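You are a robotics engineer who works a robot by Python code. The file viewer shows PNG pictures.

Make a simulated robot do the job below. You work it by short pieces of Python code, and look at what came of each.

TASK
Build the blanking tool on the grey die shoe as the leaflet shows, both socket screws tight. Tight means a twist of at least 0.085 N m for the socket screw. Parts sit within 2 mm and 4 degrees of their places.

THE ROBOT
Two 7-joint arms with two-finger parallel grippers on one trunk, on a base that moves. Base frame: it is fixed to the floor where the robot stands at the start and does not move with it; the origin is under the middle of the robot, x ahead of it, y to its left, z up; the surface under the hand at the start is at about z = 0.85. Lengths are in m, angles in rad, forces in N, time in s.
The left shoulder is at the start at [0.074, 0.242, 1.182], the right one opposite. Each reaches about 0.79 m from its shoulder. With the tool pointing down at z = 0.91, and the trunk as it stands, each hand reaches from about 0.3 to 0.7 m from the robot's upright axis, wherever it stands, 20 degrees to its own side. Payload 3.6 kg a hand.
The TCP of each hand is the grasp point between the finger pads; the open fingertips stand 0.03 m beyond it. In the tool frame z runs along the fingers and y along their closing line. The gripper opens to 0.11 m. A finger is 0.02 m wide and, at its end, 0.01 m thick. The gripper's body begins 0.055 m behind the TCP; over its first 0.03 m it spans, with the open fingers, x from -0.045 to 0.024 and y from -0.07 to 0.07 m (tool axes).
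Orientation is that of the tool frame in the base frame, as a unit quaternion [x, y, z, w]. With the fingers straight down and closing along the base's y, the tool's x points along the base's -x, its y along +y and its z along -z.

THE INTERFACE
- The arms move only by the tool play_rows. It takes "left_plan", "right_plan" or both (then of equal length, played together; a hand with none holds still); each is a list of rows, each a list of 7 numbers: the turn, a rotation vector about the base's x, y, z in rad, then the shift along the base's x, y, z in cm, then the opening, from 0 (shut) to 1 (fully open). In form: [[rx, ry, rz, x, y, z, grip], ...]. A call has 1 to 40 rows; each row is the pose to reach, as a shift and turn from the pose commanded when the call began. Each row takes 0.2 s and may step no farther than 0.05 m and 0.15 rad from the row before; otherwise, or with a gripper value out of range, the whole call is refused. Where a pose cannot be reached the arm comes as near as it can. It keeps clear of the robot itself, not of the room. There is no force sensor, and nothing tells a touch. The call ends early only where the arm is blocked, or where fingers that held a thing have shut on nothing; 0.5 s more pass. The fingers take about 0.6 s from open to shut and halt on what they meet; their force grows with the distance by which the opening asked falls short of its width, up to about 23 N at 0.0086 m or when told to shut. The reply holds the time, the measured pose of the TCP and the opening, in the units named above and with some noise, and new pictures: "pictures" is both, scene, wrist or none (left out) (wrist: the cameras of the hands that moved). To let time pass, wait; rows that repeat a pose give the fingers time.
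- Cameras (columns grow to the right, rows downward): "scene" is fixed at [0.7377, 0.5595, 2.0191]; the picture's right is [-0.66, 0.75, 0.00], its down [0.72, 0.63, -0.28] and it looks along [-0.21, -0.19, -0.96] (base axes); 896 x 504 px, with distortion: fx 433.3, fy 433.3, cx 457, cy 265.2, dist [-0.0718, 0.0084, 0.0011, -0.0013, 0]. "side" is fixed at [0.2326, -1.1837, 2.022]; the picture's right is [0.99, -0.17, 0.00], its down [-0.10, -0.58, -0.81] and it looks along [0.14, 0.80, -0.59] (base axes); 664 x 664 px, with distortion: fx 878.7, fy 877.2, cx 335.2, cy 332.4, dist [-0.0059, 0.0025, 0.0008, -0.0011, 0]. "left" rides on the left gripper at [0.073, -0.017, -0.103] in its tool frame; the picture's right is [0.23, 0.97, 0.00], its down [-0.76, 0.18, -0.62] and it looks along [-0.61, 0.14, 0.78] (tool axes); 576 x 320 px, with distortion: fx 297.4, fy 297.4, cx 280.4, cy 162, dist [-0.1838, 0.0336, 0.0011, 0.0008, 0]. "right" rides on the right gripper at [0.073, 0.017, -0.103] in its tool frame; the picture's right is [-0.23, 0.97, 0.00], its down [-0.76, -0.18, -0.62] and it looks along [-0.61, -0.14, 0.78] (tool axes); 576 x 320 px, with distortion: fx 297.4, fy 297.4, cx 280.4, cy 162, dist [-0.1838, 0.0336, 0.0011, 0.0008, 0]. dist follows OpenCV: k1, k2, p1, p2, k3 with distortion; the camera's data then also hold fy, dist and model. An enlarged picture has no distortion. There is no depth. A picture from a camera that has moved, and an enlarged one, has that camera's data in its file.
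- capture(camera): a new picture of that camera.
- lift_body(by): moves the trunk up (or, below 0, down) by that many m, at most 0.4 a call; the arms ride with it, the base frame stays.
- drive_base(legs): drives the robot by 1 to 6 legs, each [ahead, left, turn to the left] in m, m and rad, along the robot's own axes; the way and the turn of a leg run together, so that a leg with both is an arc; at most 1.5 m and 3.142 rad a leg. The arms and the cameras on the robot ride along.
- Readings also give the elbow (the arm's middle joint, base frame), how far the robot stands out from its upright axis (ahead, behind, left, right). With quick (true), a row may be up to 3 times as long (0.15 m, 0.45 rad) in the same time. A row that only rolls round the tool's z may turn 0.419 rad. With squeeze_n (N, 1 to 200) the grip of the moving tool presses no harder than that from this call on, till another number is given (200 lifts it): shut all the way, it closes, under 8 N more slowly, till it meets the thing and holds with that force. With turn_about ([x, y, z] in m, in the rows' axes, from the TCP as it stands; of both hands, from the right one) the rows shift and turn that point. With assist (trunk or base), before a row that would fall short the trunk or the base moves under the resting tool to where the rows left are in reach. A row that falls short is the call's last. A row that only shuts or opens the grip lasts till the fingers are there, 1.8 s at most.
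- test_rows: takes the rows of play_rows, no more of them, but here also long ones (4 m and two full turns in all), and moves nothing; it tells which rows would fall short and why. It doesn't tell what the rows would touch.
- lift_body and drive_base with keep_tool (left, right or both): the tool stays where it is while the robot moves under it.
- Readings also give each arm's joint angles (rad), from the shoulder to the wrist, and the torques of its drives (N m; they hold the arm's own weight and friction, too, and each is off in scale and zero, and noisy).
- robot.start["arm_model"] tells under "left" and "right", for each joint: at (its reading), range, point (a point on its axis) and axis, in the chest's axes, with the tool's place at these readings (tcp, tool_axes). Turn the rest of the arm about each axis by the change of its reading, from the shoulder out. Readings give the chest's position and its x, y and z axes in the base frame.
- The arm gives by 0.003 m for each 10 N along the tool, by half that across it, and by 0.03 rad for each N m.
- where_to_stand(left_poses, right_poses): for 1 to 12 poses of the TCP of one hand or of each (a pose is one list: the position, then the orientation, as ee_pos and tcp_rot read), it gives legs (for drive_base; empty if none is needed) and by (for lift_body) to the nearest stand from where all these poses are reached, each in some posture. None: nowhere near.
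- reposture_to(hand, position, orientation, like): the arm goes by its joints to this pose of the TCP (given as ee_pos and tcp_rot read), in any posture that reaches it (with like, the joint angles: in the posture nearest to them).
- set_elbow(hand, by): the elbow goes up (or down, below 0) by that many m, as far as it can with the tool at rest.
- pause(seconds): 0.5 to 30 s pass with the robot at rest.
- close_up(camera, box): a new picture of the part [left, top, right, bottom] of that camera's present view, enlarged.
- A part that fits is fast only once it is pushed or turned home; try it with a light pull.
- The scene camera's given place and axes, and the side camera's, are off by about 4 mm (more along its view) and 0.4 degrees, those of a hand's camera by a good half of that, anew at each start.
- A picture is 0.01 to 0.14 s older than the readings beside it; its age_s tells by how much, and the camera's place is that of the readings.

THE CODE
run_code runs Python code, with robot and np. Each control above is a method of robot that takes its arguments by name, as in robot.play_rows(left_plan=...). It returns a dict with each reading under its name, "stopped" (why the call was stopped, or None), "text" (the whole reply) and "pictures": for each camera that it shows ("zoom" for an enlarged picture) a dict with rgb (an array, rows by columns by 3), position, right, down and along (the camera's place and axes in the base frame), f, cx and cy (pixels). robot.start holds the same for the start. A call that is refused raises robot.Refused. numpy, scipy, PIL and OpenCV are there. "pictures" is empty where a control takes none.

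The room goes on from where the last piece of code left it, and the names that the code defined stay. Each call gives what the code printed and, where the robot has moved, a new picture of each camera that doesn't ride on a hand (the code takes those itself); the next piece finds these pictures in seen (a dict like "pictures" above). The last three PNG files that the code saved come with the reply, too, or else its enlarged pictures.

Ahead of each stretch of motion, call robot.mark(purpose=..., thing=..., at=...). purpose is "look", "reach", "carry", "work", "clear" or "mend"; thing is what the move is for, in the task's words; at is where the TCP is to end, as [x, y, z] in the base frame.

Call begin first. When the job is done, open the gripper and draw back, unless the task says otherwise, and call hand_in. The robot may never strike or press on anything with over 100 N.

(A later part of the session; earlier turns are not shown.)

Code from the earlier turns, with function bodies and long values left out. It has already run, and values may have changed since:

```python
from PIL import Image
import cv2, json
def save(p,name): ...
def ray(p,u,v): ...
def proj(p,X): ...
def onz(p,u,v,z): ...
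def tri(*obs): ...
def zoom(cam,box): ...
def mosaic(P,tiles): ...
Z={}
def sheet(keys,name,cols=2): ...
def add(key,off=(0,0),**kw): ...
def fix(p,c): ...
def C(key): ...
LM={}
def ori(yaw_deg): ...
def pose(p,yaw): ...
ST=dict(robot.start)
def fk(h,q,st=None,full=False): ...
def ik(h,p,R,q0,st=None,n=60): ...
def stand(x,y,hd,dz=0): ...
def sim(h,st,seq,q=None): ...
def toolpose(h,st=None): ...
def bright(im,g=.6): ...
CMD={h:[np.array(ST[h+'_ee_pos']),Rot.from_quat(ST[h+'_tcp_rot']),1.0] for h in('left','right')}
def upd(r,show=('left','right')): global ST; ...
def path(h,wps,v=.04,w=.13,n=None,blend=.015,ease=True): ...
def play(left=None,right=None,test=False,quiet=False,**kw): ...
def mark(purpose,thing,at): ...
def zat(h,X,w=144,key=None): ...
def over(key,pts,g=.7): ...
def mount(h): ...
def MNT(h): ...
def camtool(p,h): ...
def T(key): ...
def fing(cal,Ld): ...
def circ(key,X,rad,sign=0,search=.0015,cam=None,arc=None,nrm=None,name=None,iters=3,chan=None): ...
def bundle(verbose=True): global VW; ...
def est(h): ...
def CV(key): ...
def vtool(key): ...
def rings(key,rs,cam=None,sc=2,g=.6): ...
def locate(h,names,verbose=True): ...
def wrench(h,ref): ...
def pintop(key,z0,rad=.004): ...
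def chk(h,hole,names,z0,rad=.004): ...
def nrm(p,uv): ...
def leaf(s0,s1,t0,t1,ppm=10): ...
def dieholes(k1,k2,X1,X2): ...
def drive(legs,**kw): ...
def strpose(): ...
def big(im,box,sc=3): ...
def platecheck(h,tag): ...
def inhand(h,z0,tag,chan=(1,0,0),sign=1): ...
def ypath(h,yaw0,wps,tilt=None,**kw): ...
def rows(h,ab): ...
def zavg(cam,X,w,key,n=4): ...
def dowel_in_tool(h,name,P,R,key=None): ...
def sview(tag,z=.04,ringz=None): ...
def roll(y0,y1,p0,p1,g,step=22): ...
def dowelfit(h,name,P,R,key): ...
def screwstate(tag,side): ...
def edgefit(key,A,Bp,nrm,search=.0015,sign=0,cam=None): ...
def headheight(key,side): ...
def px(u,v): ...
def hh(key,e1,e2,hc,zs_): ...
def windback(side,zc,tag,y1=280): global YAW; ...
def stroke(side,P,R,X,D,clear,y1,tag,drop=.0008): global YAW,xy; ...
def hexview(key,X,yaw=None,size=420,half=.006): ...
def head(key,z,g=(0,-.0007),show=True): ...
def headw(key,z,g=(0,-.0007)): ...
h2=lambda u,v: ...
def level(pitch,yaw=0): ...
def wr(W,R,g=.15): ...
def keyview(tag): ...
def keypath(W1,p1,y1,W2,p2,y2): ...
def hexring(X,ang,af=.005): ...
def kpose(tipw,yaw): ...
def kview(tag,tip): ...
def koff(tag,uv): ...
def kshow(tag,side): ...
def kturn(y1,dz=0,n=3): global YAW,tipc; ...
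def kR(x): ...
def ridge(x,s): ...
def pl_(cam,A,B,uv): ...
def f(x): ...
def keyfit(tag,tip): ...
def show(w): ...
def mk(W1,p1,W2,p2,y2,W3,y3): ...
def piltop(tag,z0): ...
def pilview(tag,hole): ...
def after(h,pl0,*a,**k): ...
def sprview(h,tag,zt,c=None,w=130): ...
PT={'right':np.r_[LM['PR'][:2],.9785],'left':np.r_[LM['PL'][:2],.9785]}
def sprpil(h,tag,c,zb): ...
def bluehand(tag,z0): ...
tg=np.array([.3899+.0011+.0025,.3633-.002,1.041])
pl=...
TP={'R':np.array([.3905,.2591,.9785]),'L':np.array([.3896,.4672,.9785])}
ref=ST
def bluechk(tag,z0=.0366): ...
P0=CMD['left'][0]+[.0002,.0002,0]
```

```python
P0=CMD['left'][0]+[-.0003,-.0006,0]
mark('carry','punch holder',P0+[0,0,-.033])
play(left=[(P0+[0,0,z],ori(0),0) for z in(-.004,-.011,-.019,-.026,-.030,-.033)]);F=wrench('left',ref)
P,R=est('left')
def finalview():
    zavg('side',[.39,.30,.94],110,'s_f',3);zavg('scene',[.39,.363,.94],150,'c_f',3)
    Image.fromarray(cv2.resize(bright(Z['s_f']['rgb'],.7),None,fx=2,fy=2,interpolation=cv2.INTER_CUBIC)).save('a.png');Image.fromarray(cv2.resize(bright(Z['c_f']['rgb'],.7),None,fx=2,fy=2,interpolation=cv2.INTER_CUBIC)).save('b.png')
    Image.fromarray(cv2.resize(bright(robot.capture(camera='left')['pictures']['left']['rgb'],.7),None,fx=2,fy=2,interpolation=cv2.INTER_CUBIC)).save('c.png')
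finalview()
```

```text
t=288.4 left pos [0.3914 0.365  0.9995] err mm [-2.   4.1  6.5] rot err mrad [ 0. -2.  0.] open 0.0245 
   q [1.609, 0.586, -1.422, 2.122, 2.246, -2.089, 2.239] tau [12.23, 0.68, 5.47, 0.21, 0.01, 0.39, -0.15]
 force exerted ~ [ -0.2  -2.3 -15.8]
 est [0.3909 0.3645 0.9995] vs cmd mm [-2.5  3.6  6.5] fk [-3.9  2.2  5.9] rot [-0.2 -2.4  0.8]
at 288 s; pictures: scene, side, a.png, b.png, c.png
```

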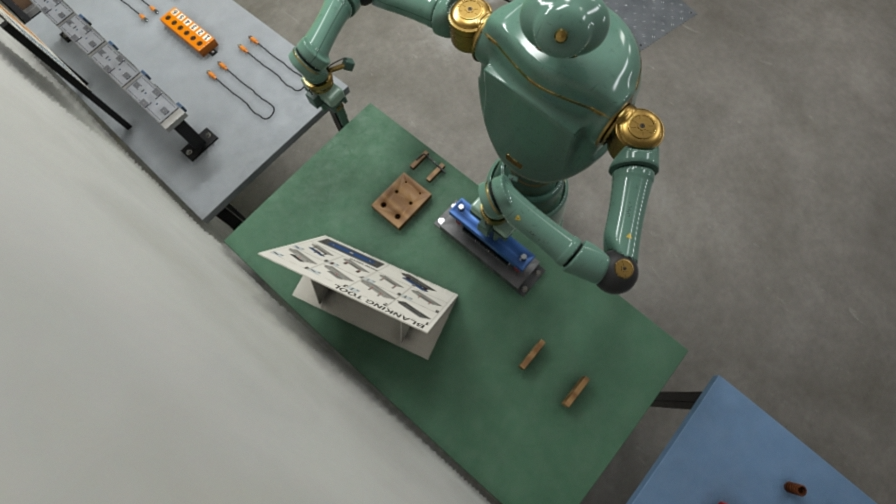

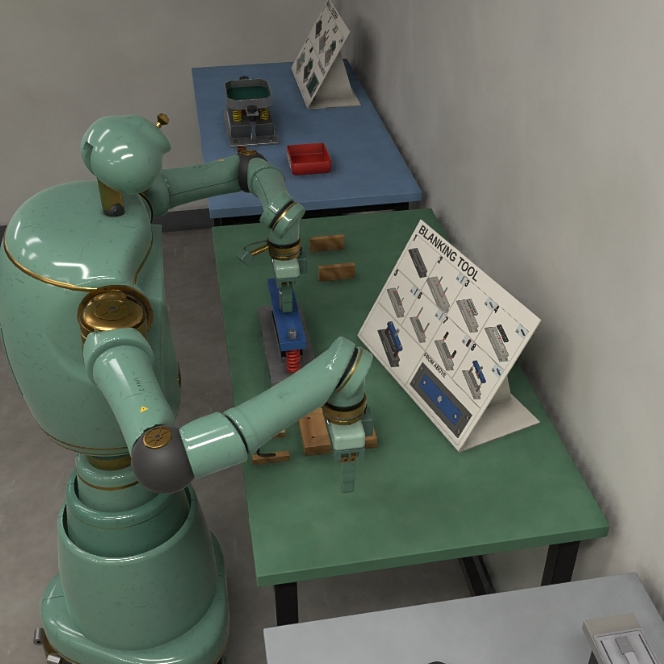

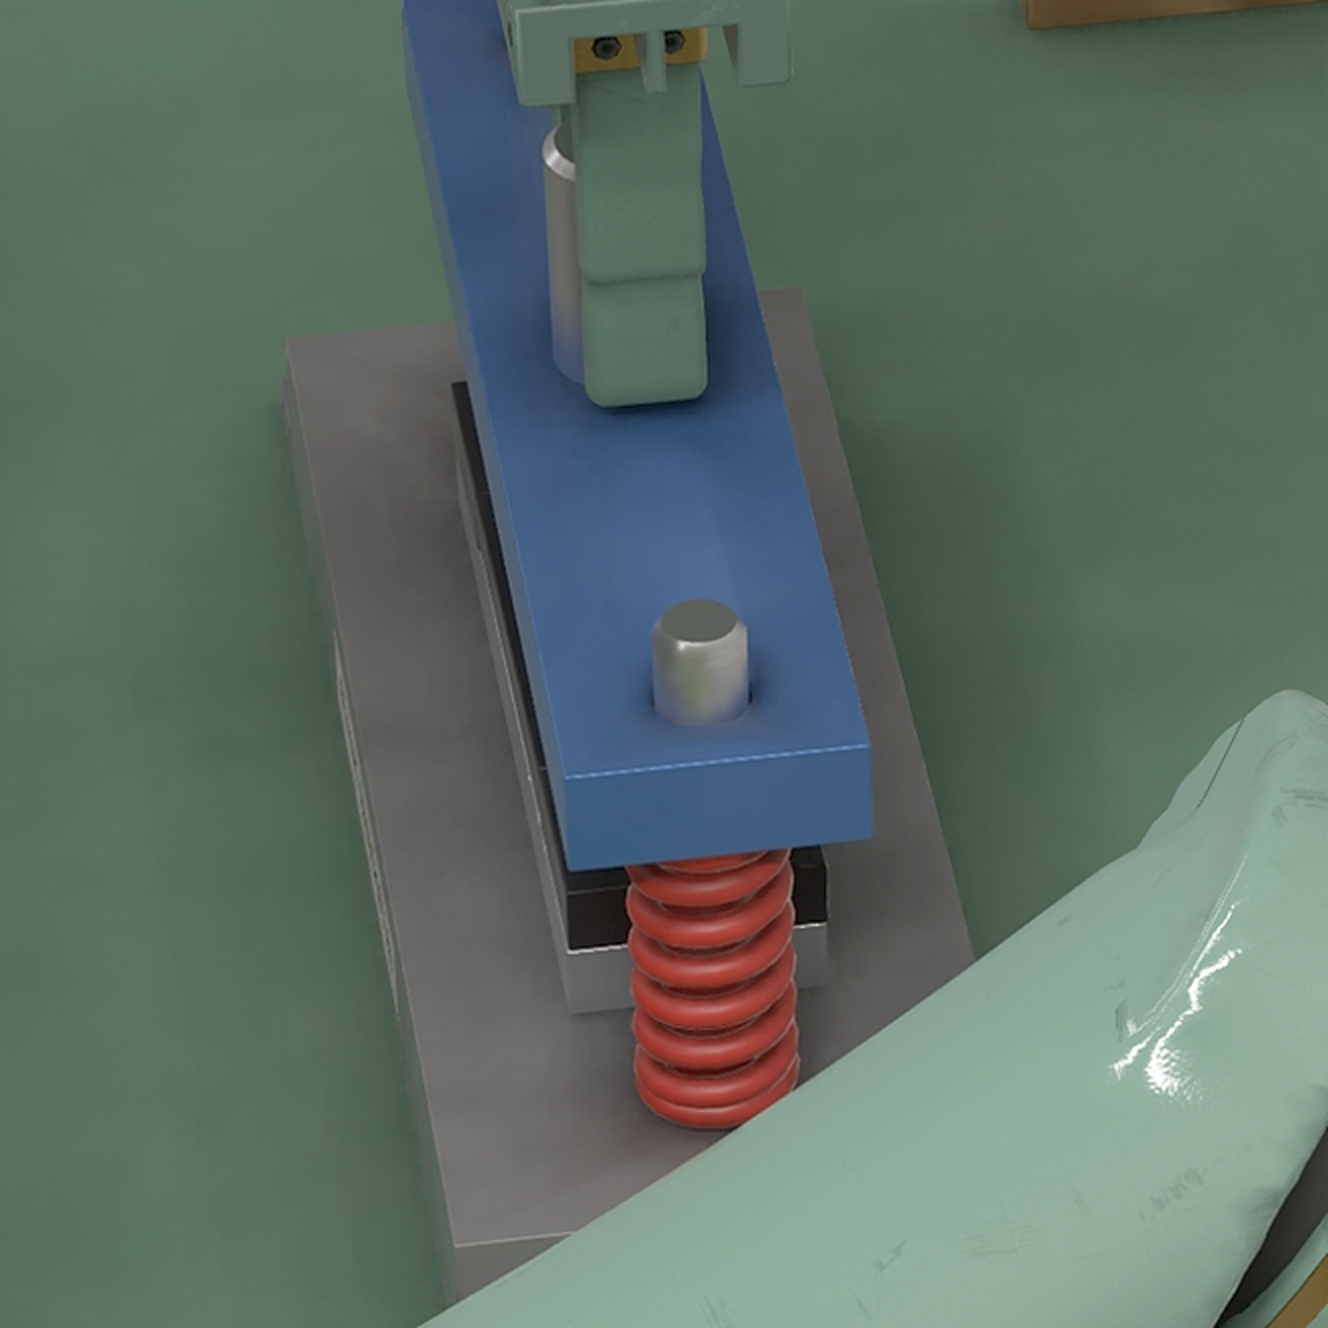

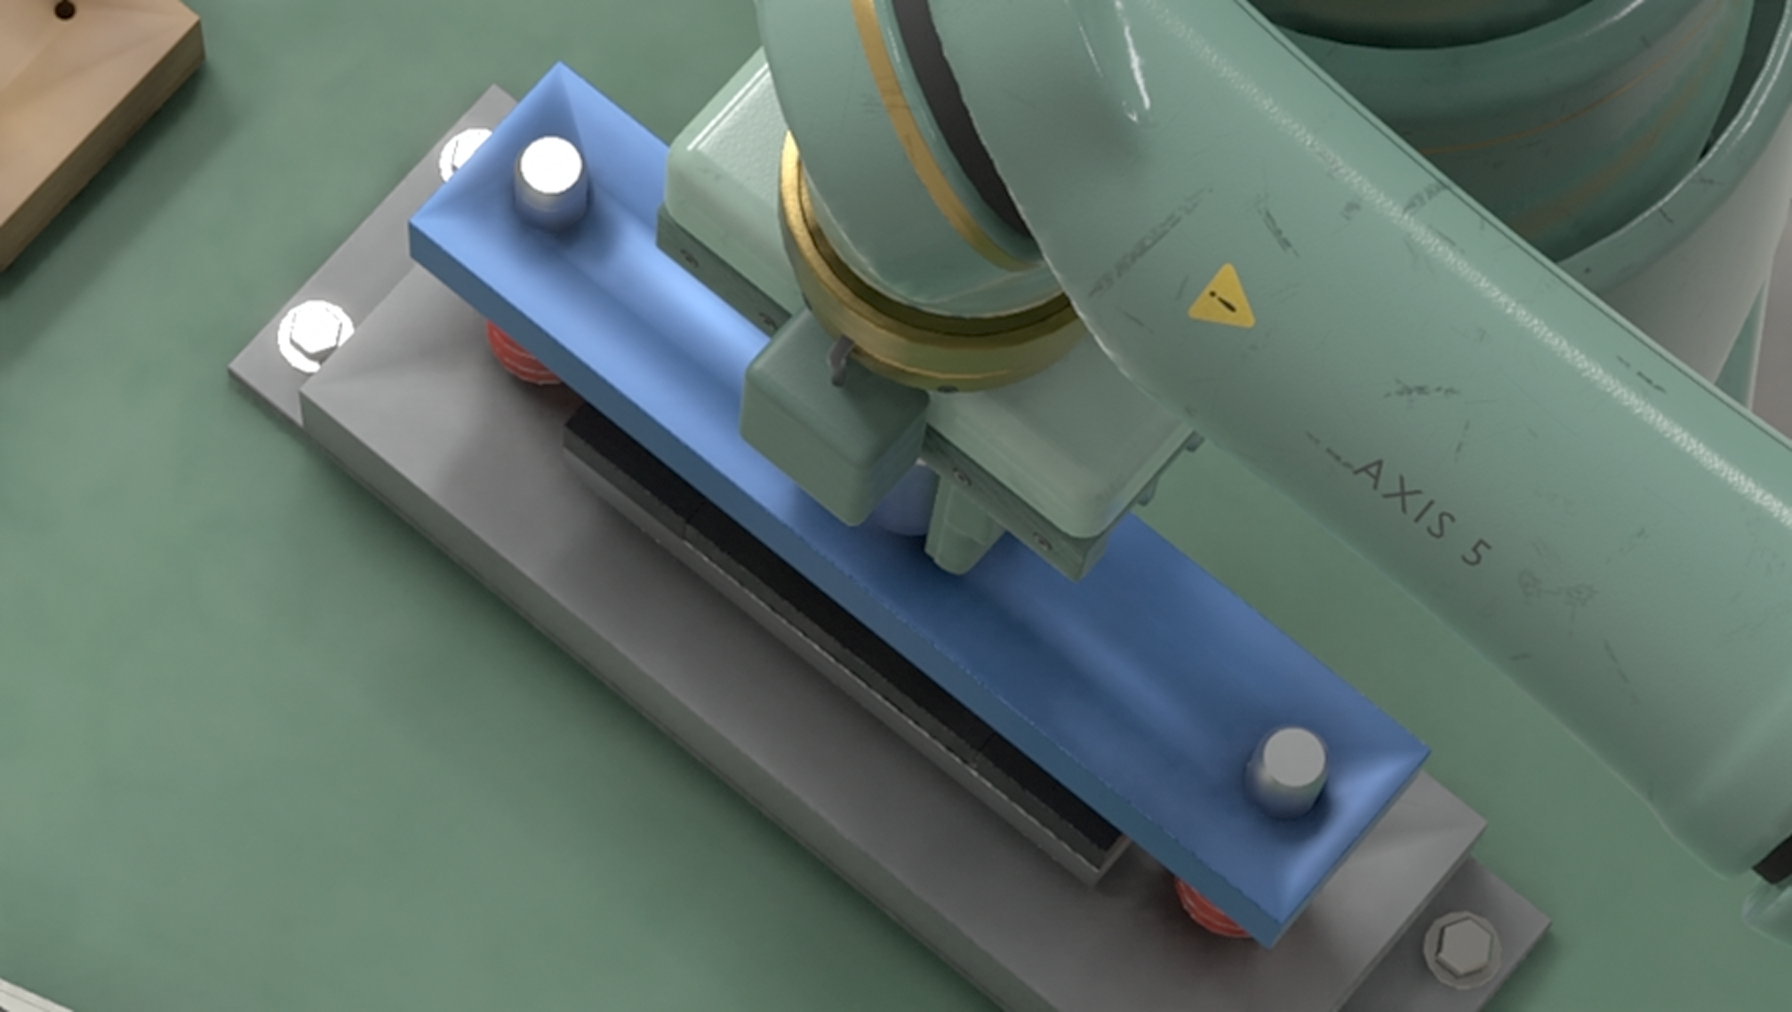

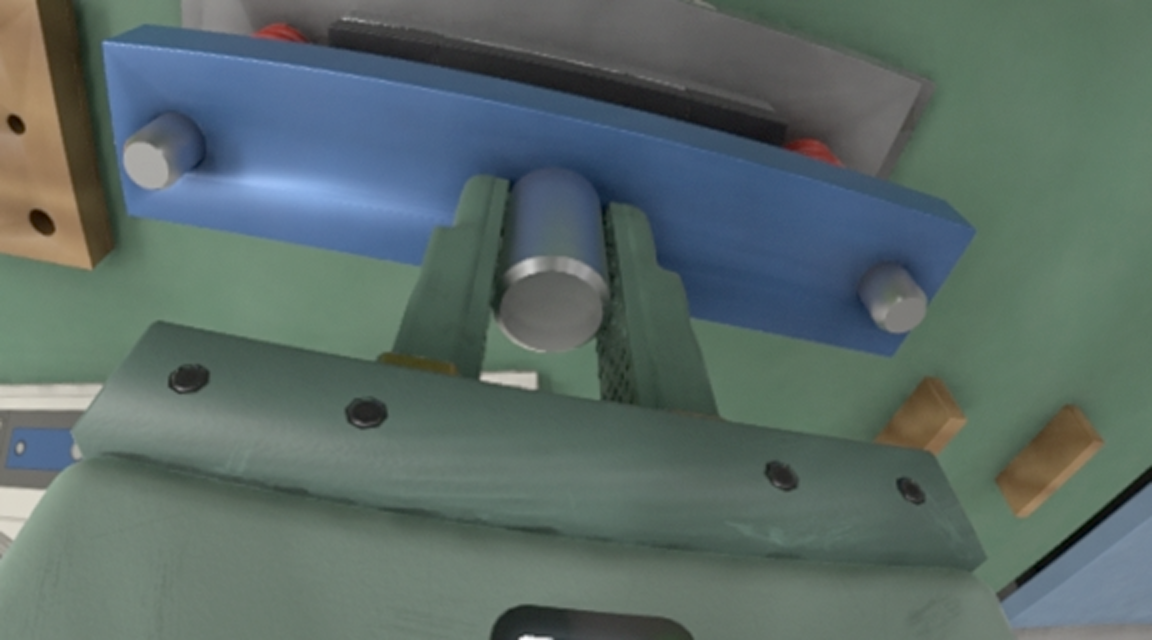

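```python
c=C('s_f');s=lambda u,v:((u+.5)/2-.5,(v+.5)/2-.5)
cs=C('c_f')
# top corners at the right end: far (+x) and near (-x)
far=tri((c,*s(868,744)),(cs,*s(410,222)));near=tri((c,*s(565,777)),(cs,*s(560,61)));print(far,near)
def zline(c,u,v,xy):
    d=ray(c,u,v);o=c['position'];t=np.dot(np.array(xy)-o[:2],d[:2])/np.dot(d[:2],d[:2]);return o+t*d
print('bottom',zline(c,*s(872,838),far[0][:2]),zline(c,*s(569,871),near[0][:2]))
# spring wire end top
k='s_sprR';d=ray(C(k),272,183);o=C(k)['position']
for z in np.arange(.906,.914,.001):
    X=o+d*(z-o[2])/d[2];print(round(z,4),X[:2]-LM['sprR'][:2],np.linalg.norm(X[:2]-LM['sprR'][:2]),proj(C('c_sprR'),X))
Image.fromarray(np.hstack([big(Z['s_sprR']['rgb'],(230,90,490,350),3),big(Z['c_sprR']['rgb'],(330,110,486,266),5)])).save('a.png')
z=zoom('side',[370,315,425,370]);Image.fromarray(z['rgb']).resize((1328,1328),Image.LANCZOS).save('b.png')
```

```text
(array([0.4164, 0.2406, 0.963 ]), array([0.15, 0.15])) (array([0.3651, 0.2401, 0.963 ]), array([0.18, 0.18]))
bottom [0.4165 0.2406 0.9433] [0.3648 0.2402 0.9433]
0.906 [-0.0101  0.0042] 0.010948203788254098 [454.1341 172.9396]
0.907 [-0.0104  0.0033] 0.010921598619984351 [450.636 167.15 ]
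0.908 [-0.0107  0.0024] 0.01097641726387975 [447.1338 161.3536]
0.909 [-0.011   0.0015] 0.011111454665947519 [443.6274 155.5504]
0.91 [-0.0113  0.0006] 0.011323841351055157 [440.1169 149.7403]
0.911 [-0.0116 -0.0003] 0.011609332900824967 [436.6023 143.9233]
0.912 [-0.0119 -0.0012] 0.011962696484001514 [433.0836 138.0995]
0.913 [-0.0122 -0.002 ] 0.012378120747607975 [429.5606 132.2688]
0.914 [-0.0125 -0.0029] 0.012849587877602665 [426.0335 126.4312]
at 288 s; pictures: a.png, b.png
```

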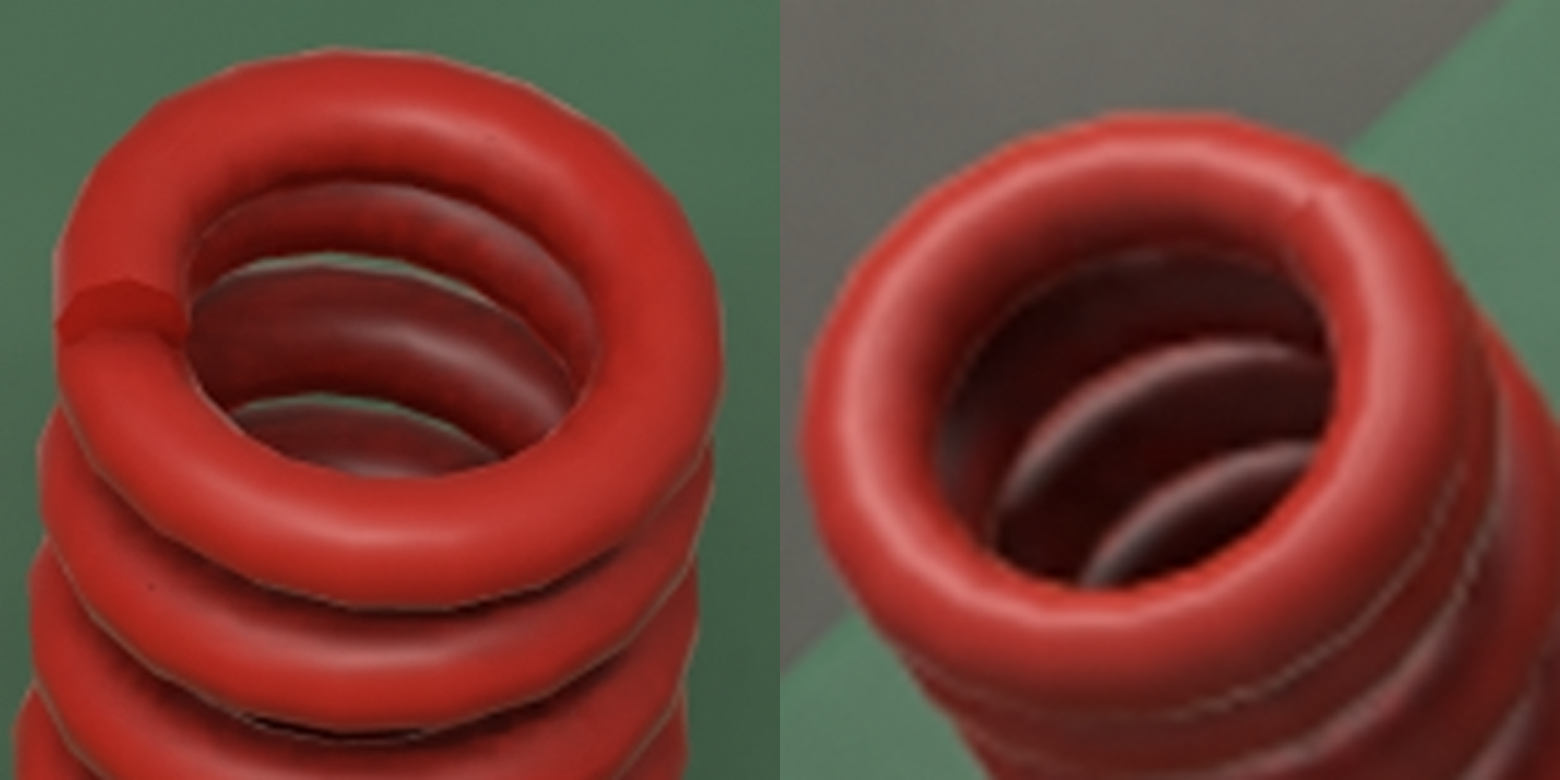

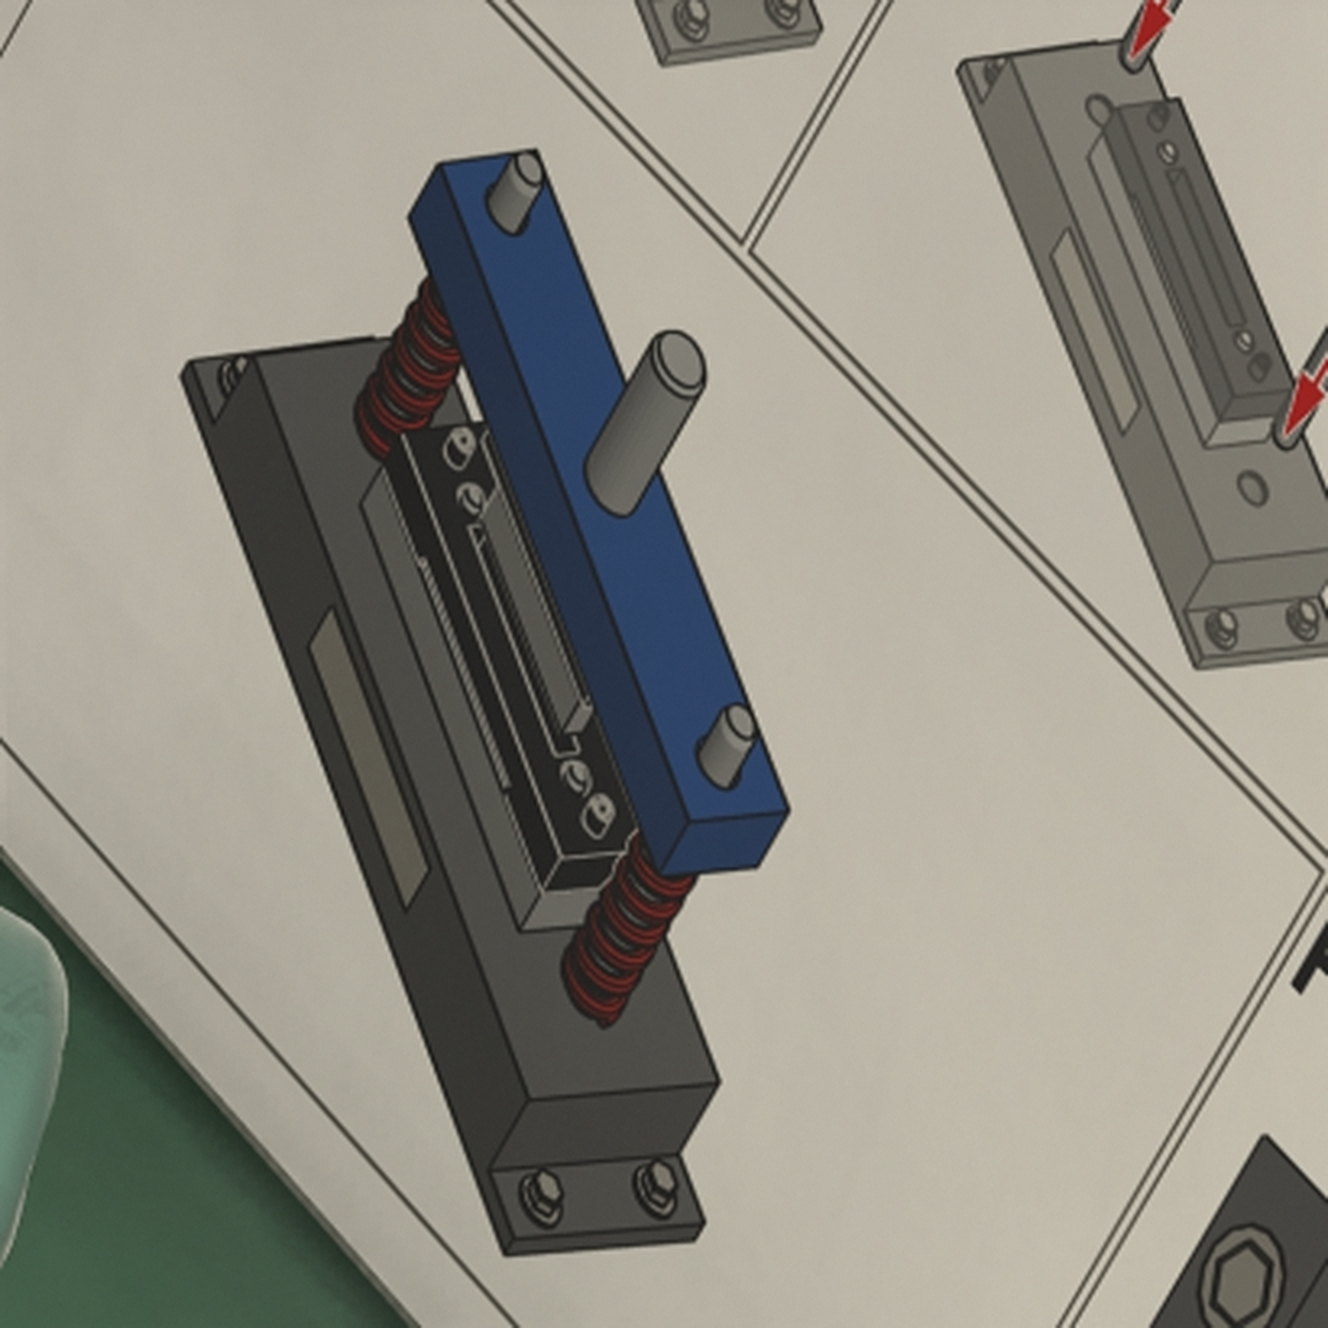

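```python
P0=CMD['left'][0];end=np.array([.40,.56,1.09])
pl0=[(P0+[0,0,.002],ori(0),.28),(P0+[0,0,.004],ori(0),.42),(P0+[0,0,.012],ori(0),.5)]
pl=after('left',pl0,[(P0+[0,0,.075],None,.6),(end,None,.6)],v=.04,blend=.01)
mark('clear','punch holder',end);play(left=pl)
finalview()
c=C('s_f');cs=C('c_f')
for n in 'RL':
    k='c_e'+n;zavg('scene',TP[n],60,k,3);print(n,circ(k,TP[n],.0064,-1,search=.002))
X=np.array([.39,.3633,1.0085]);ob=[]
for cam,k in(('side','s_sh'),('scene','c_sh')):
    zavg(cam,X,60,k,3);qs=[circ(k,X,.0105,sg,search=.0015) for sg in(1,-1)];print(qs)
Image.fromarray(np.hstack([rings('s_sh',[(X,.0105)],C('s_sh'),1)[:490],rings('c_sh',[(X,.0105)],C('c_sh'),1)[:490]])).save('c.png')
```

```text
t=291.4 left pos [0.3973 0.5645 1.0935] err mm [-2.7  4.5  3.5] rot err mrad [2. 0. 0.] open 0.0656 
   q [1.794, 1.176, -1.304, 2.124, 2.639, -2.334, 1.843] tau [11.48, -0.32, 5.37, -1.32, 0.1, -0.15, 0.06]
R (array([0.3909, 0.2597, 0.9785]), np.float64(12.97), 0.024)
L (array([0.3897, 0.4677, 0.9785]), np.float64(12.84), 0.022)
[(array([0.3902, 0.3637, 1.0085]), np.float64(20.78), 0.107), (array([0.3901, 0.3634, 1.0085]), np.float64(22.0), 0.13)]
[(array([0.3895, 0.3635, 1.0085]), np.float64(21.55), 0.181), (array([0.3905, 0.3639, 1.0085]), np.float64(21.0), 0.03)]
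at 291 s; pictures: scene, side, a.png, b.png, c.png
```

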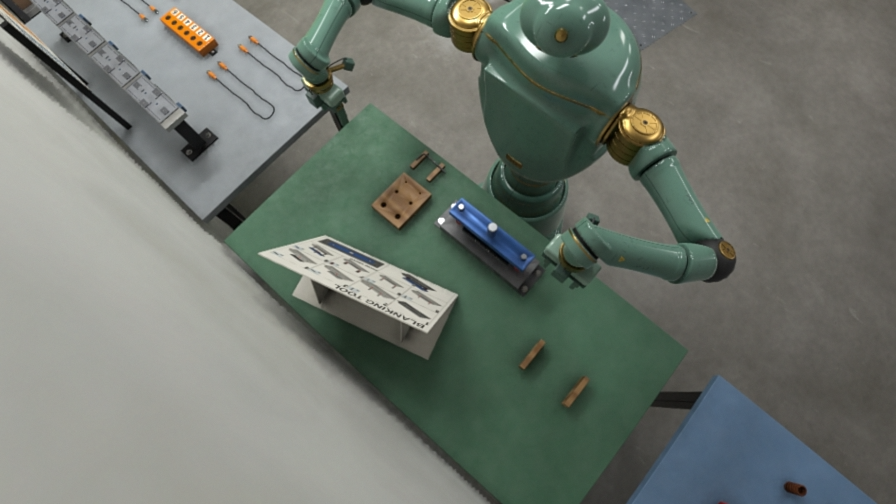

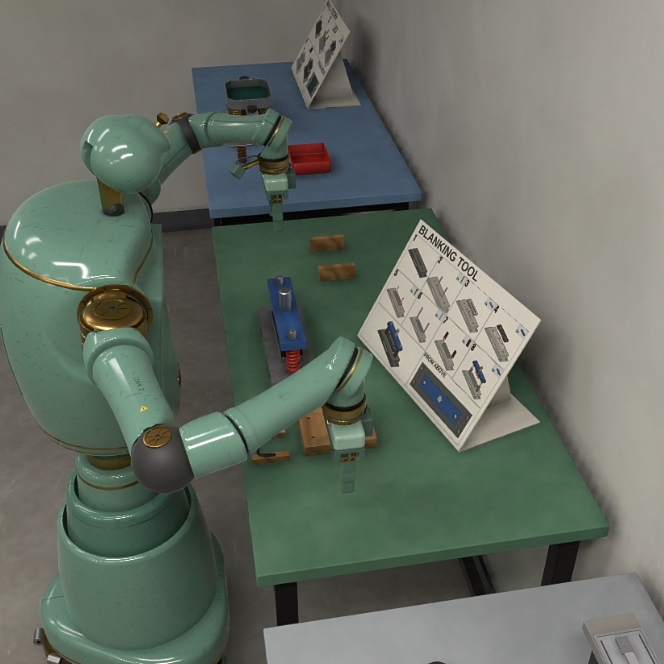

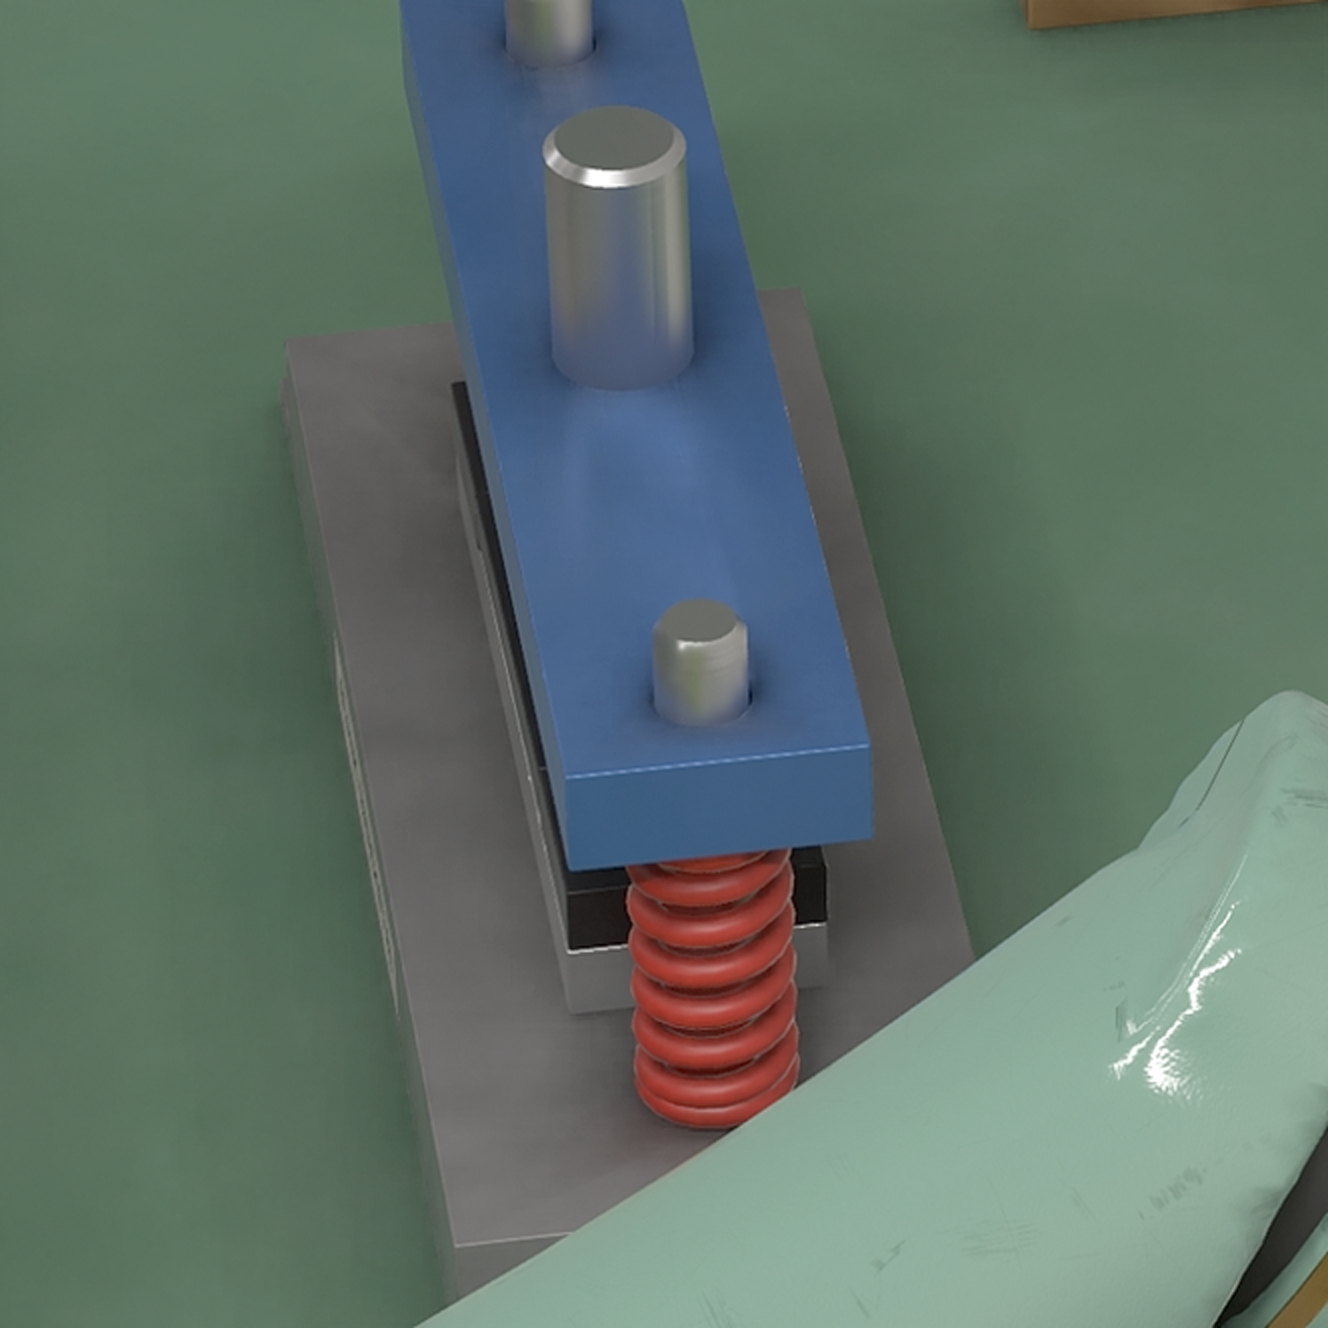

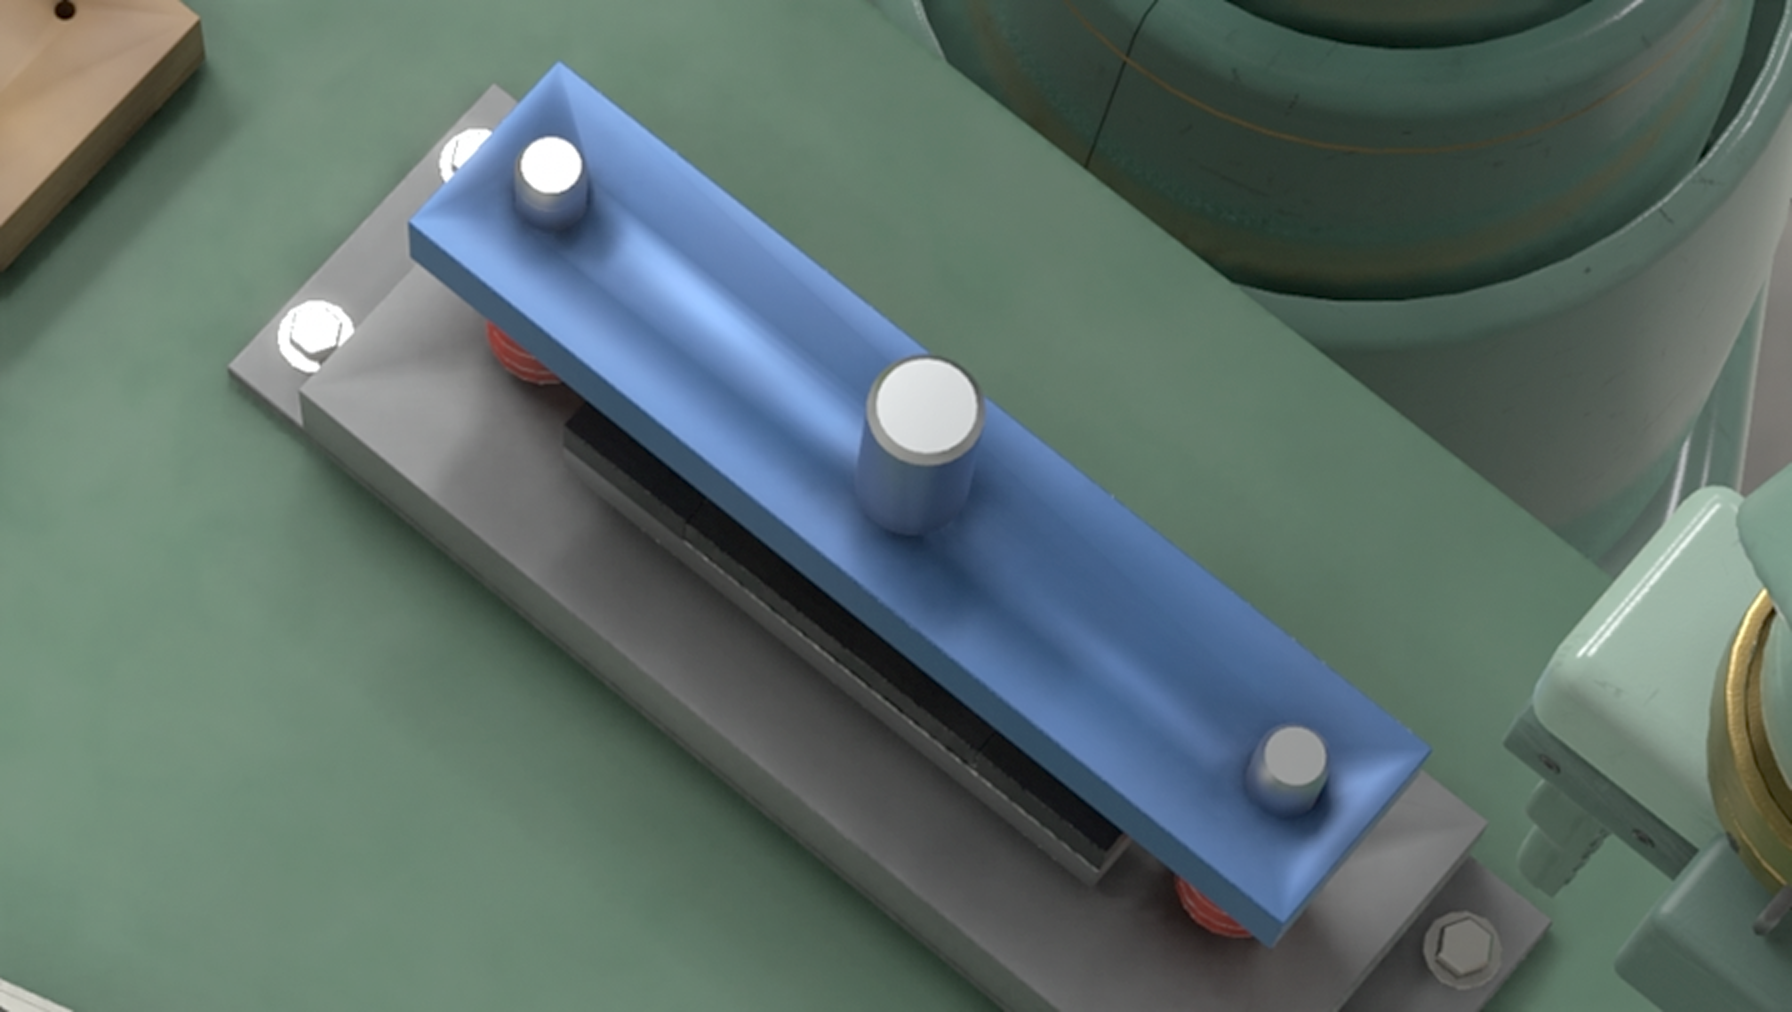

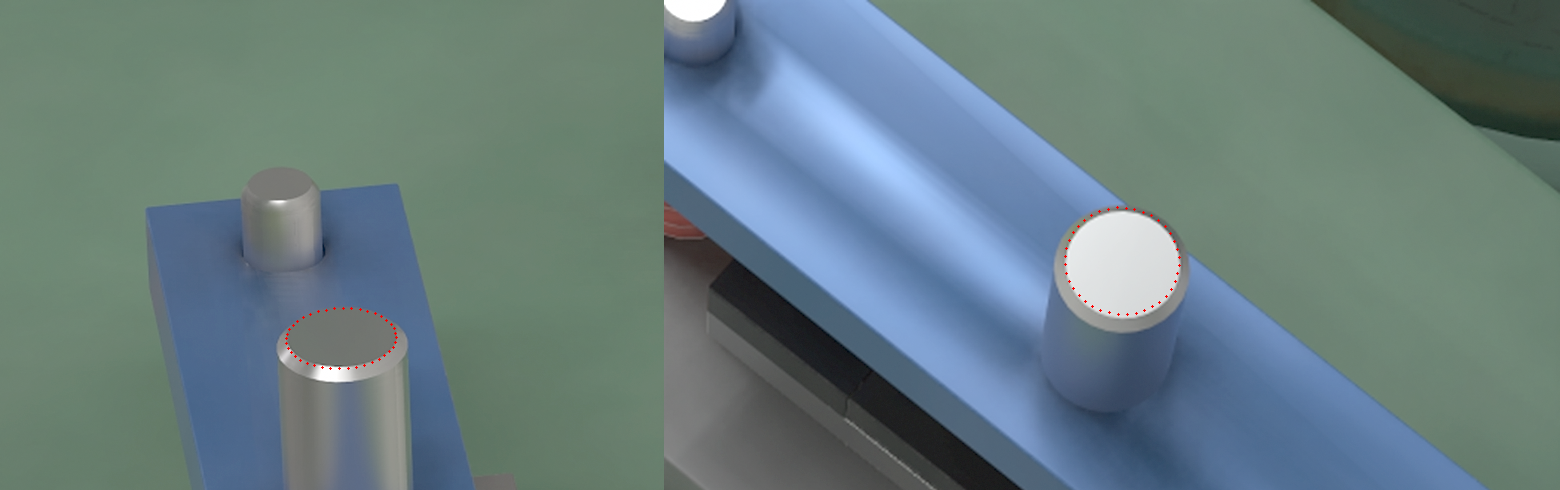

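```python
zavg('scene',[.37,.07,.865],130,'c_k',3)
Image.fromarray(rings('c_k',[(LM['key5'],.002),(LM['keyS'],.002),(LM['keyT'],.002),(LM['kLN'],.002),(LM['kRF'],.002)],C('c_k'),1)).save('a.png')
```

```text
at 291 s; pictures: a.png
```

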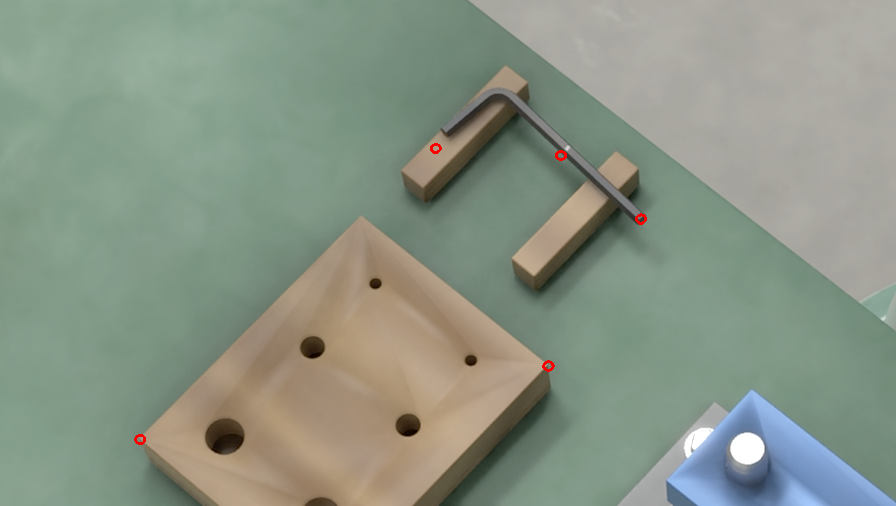

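Request:
hand_in()

```text
Handed in.
```

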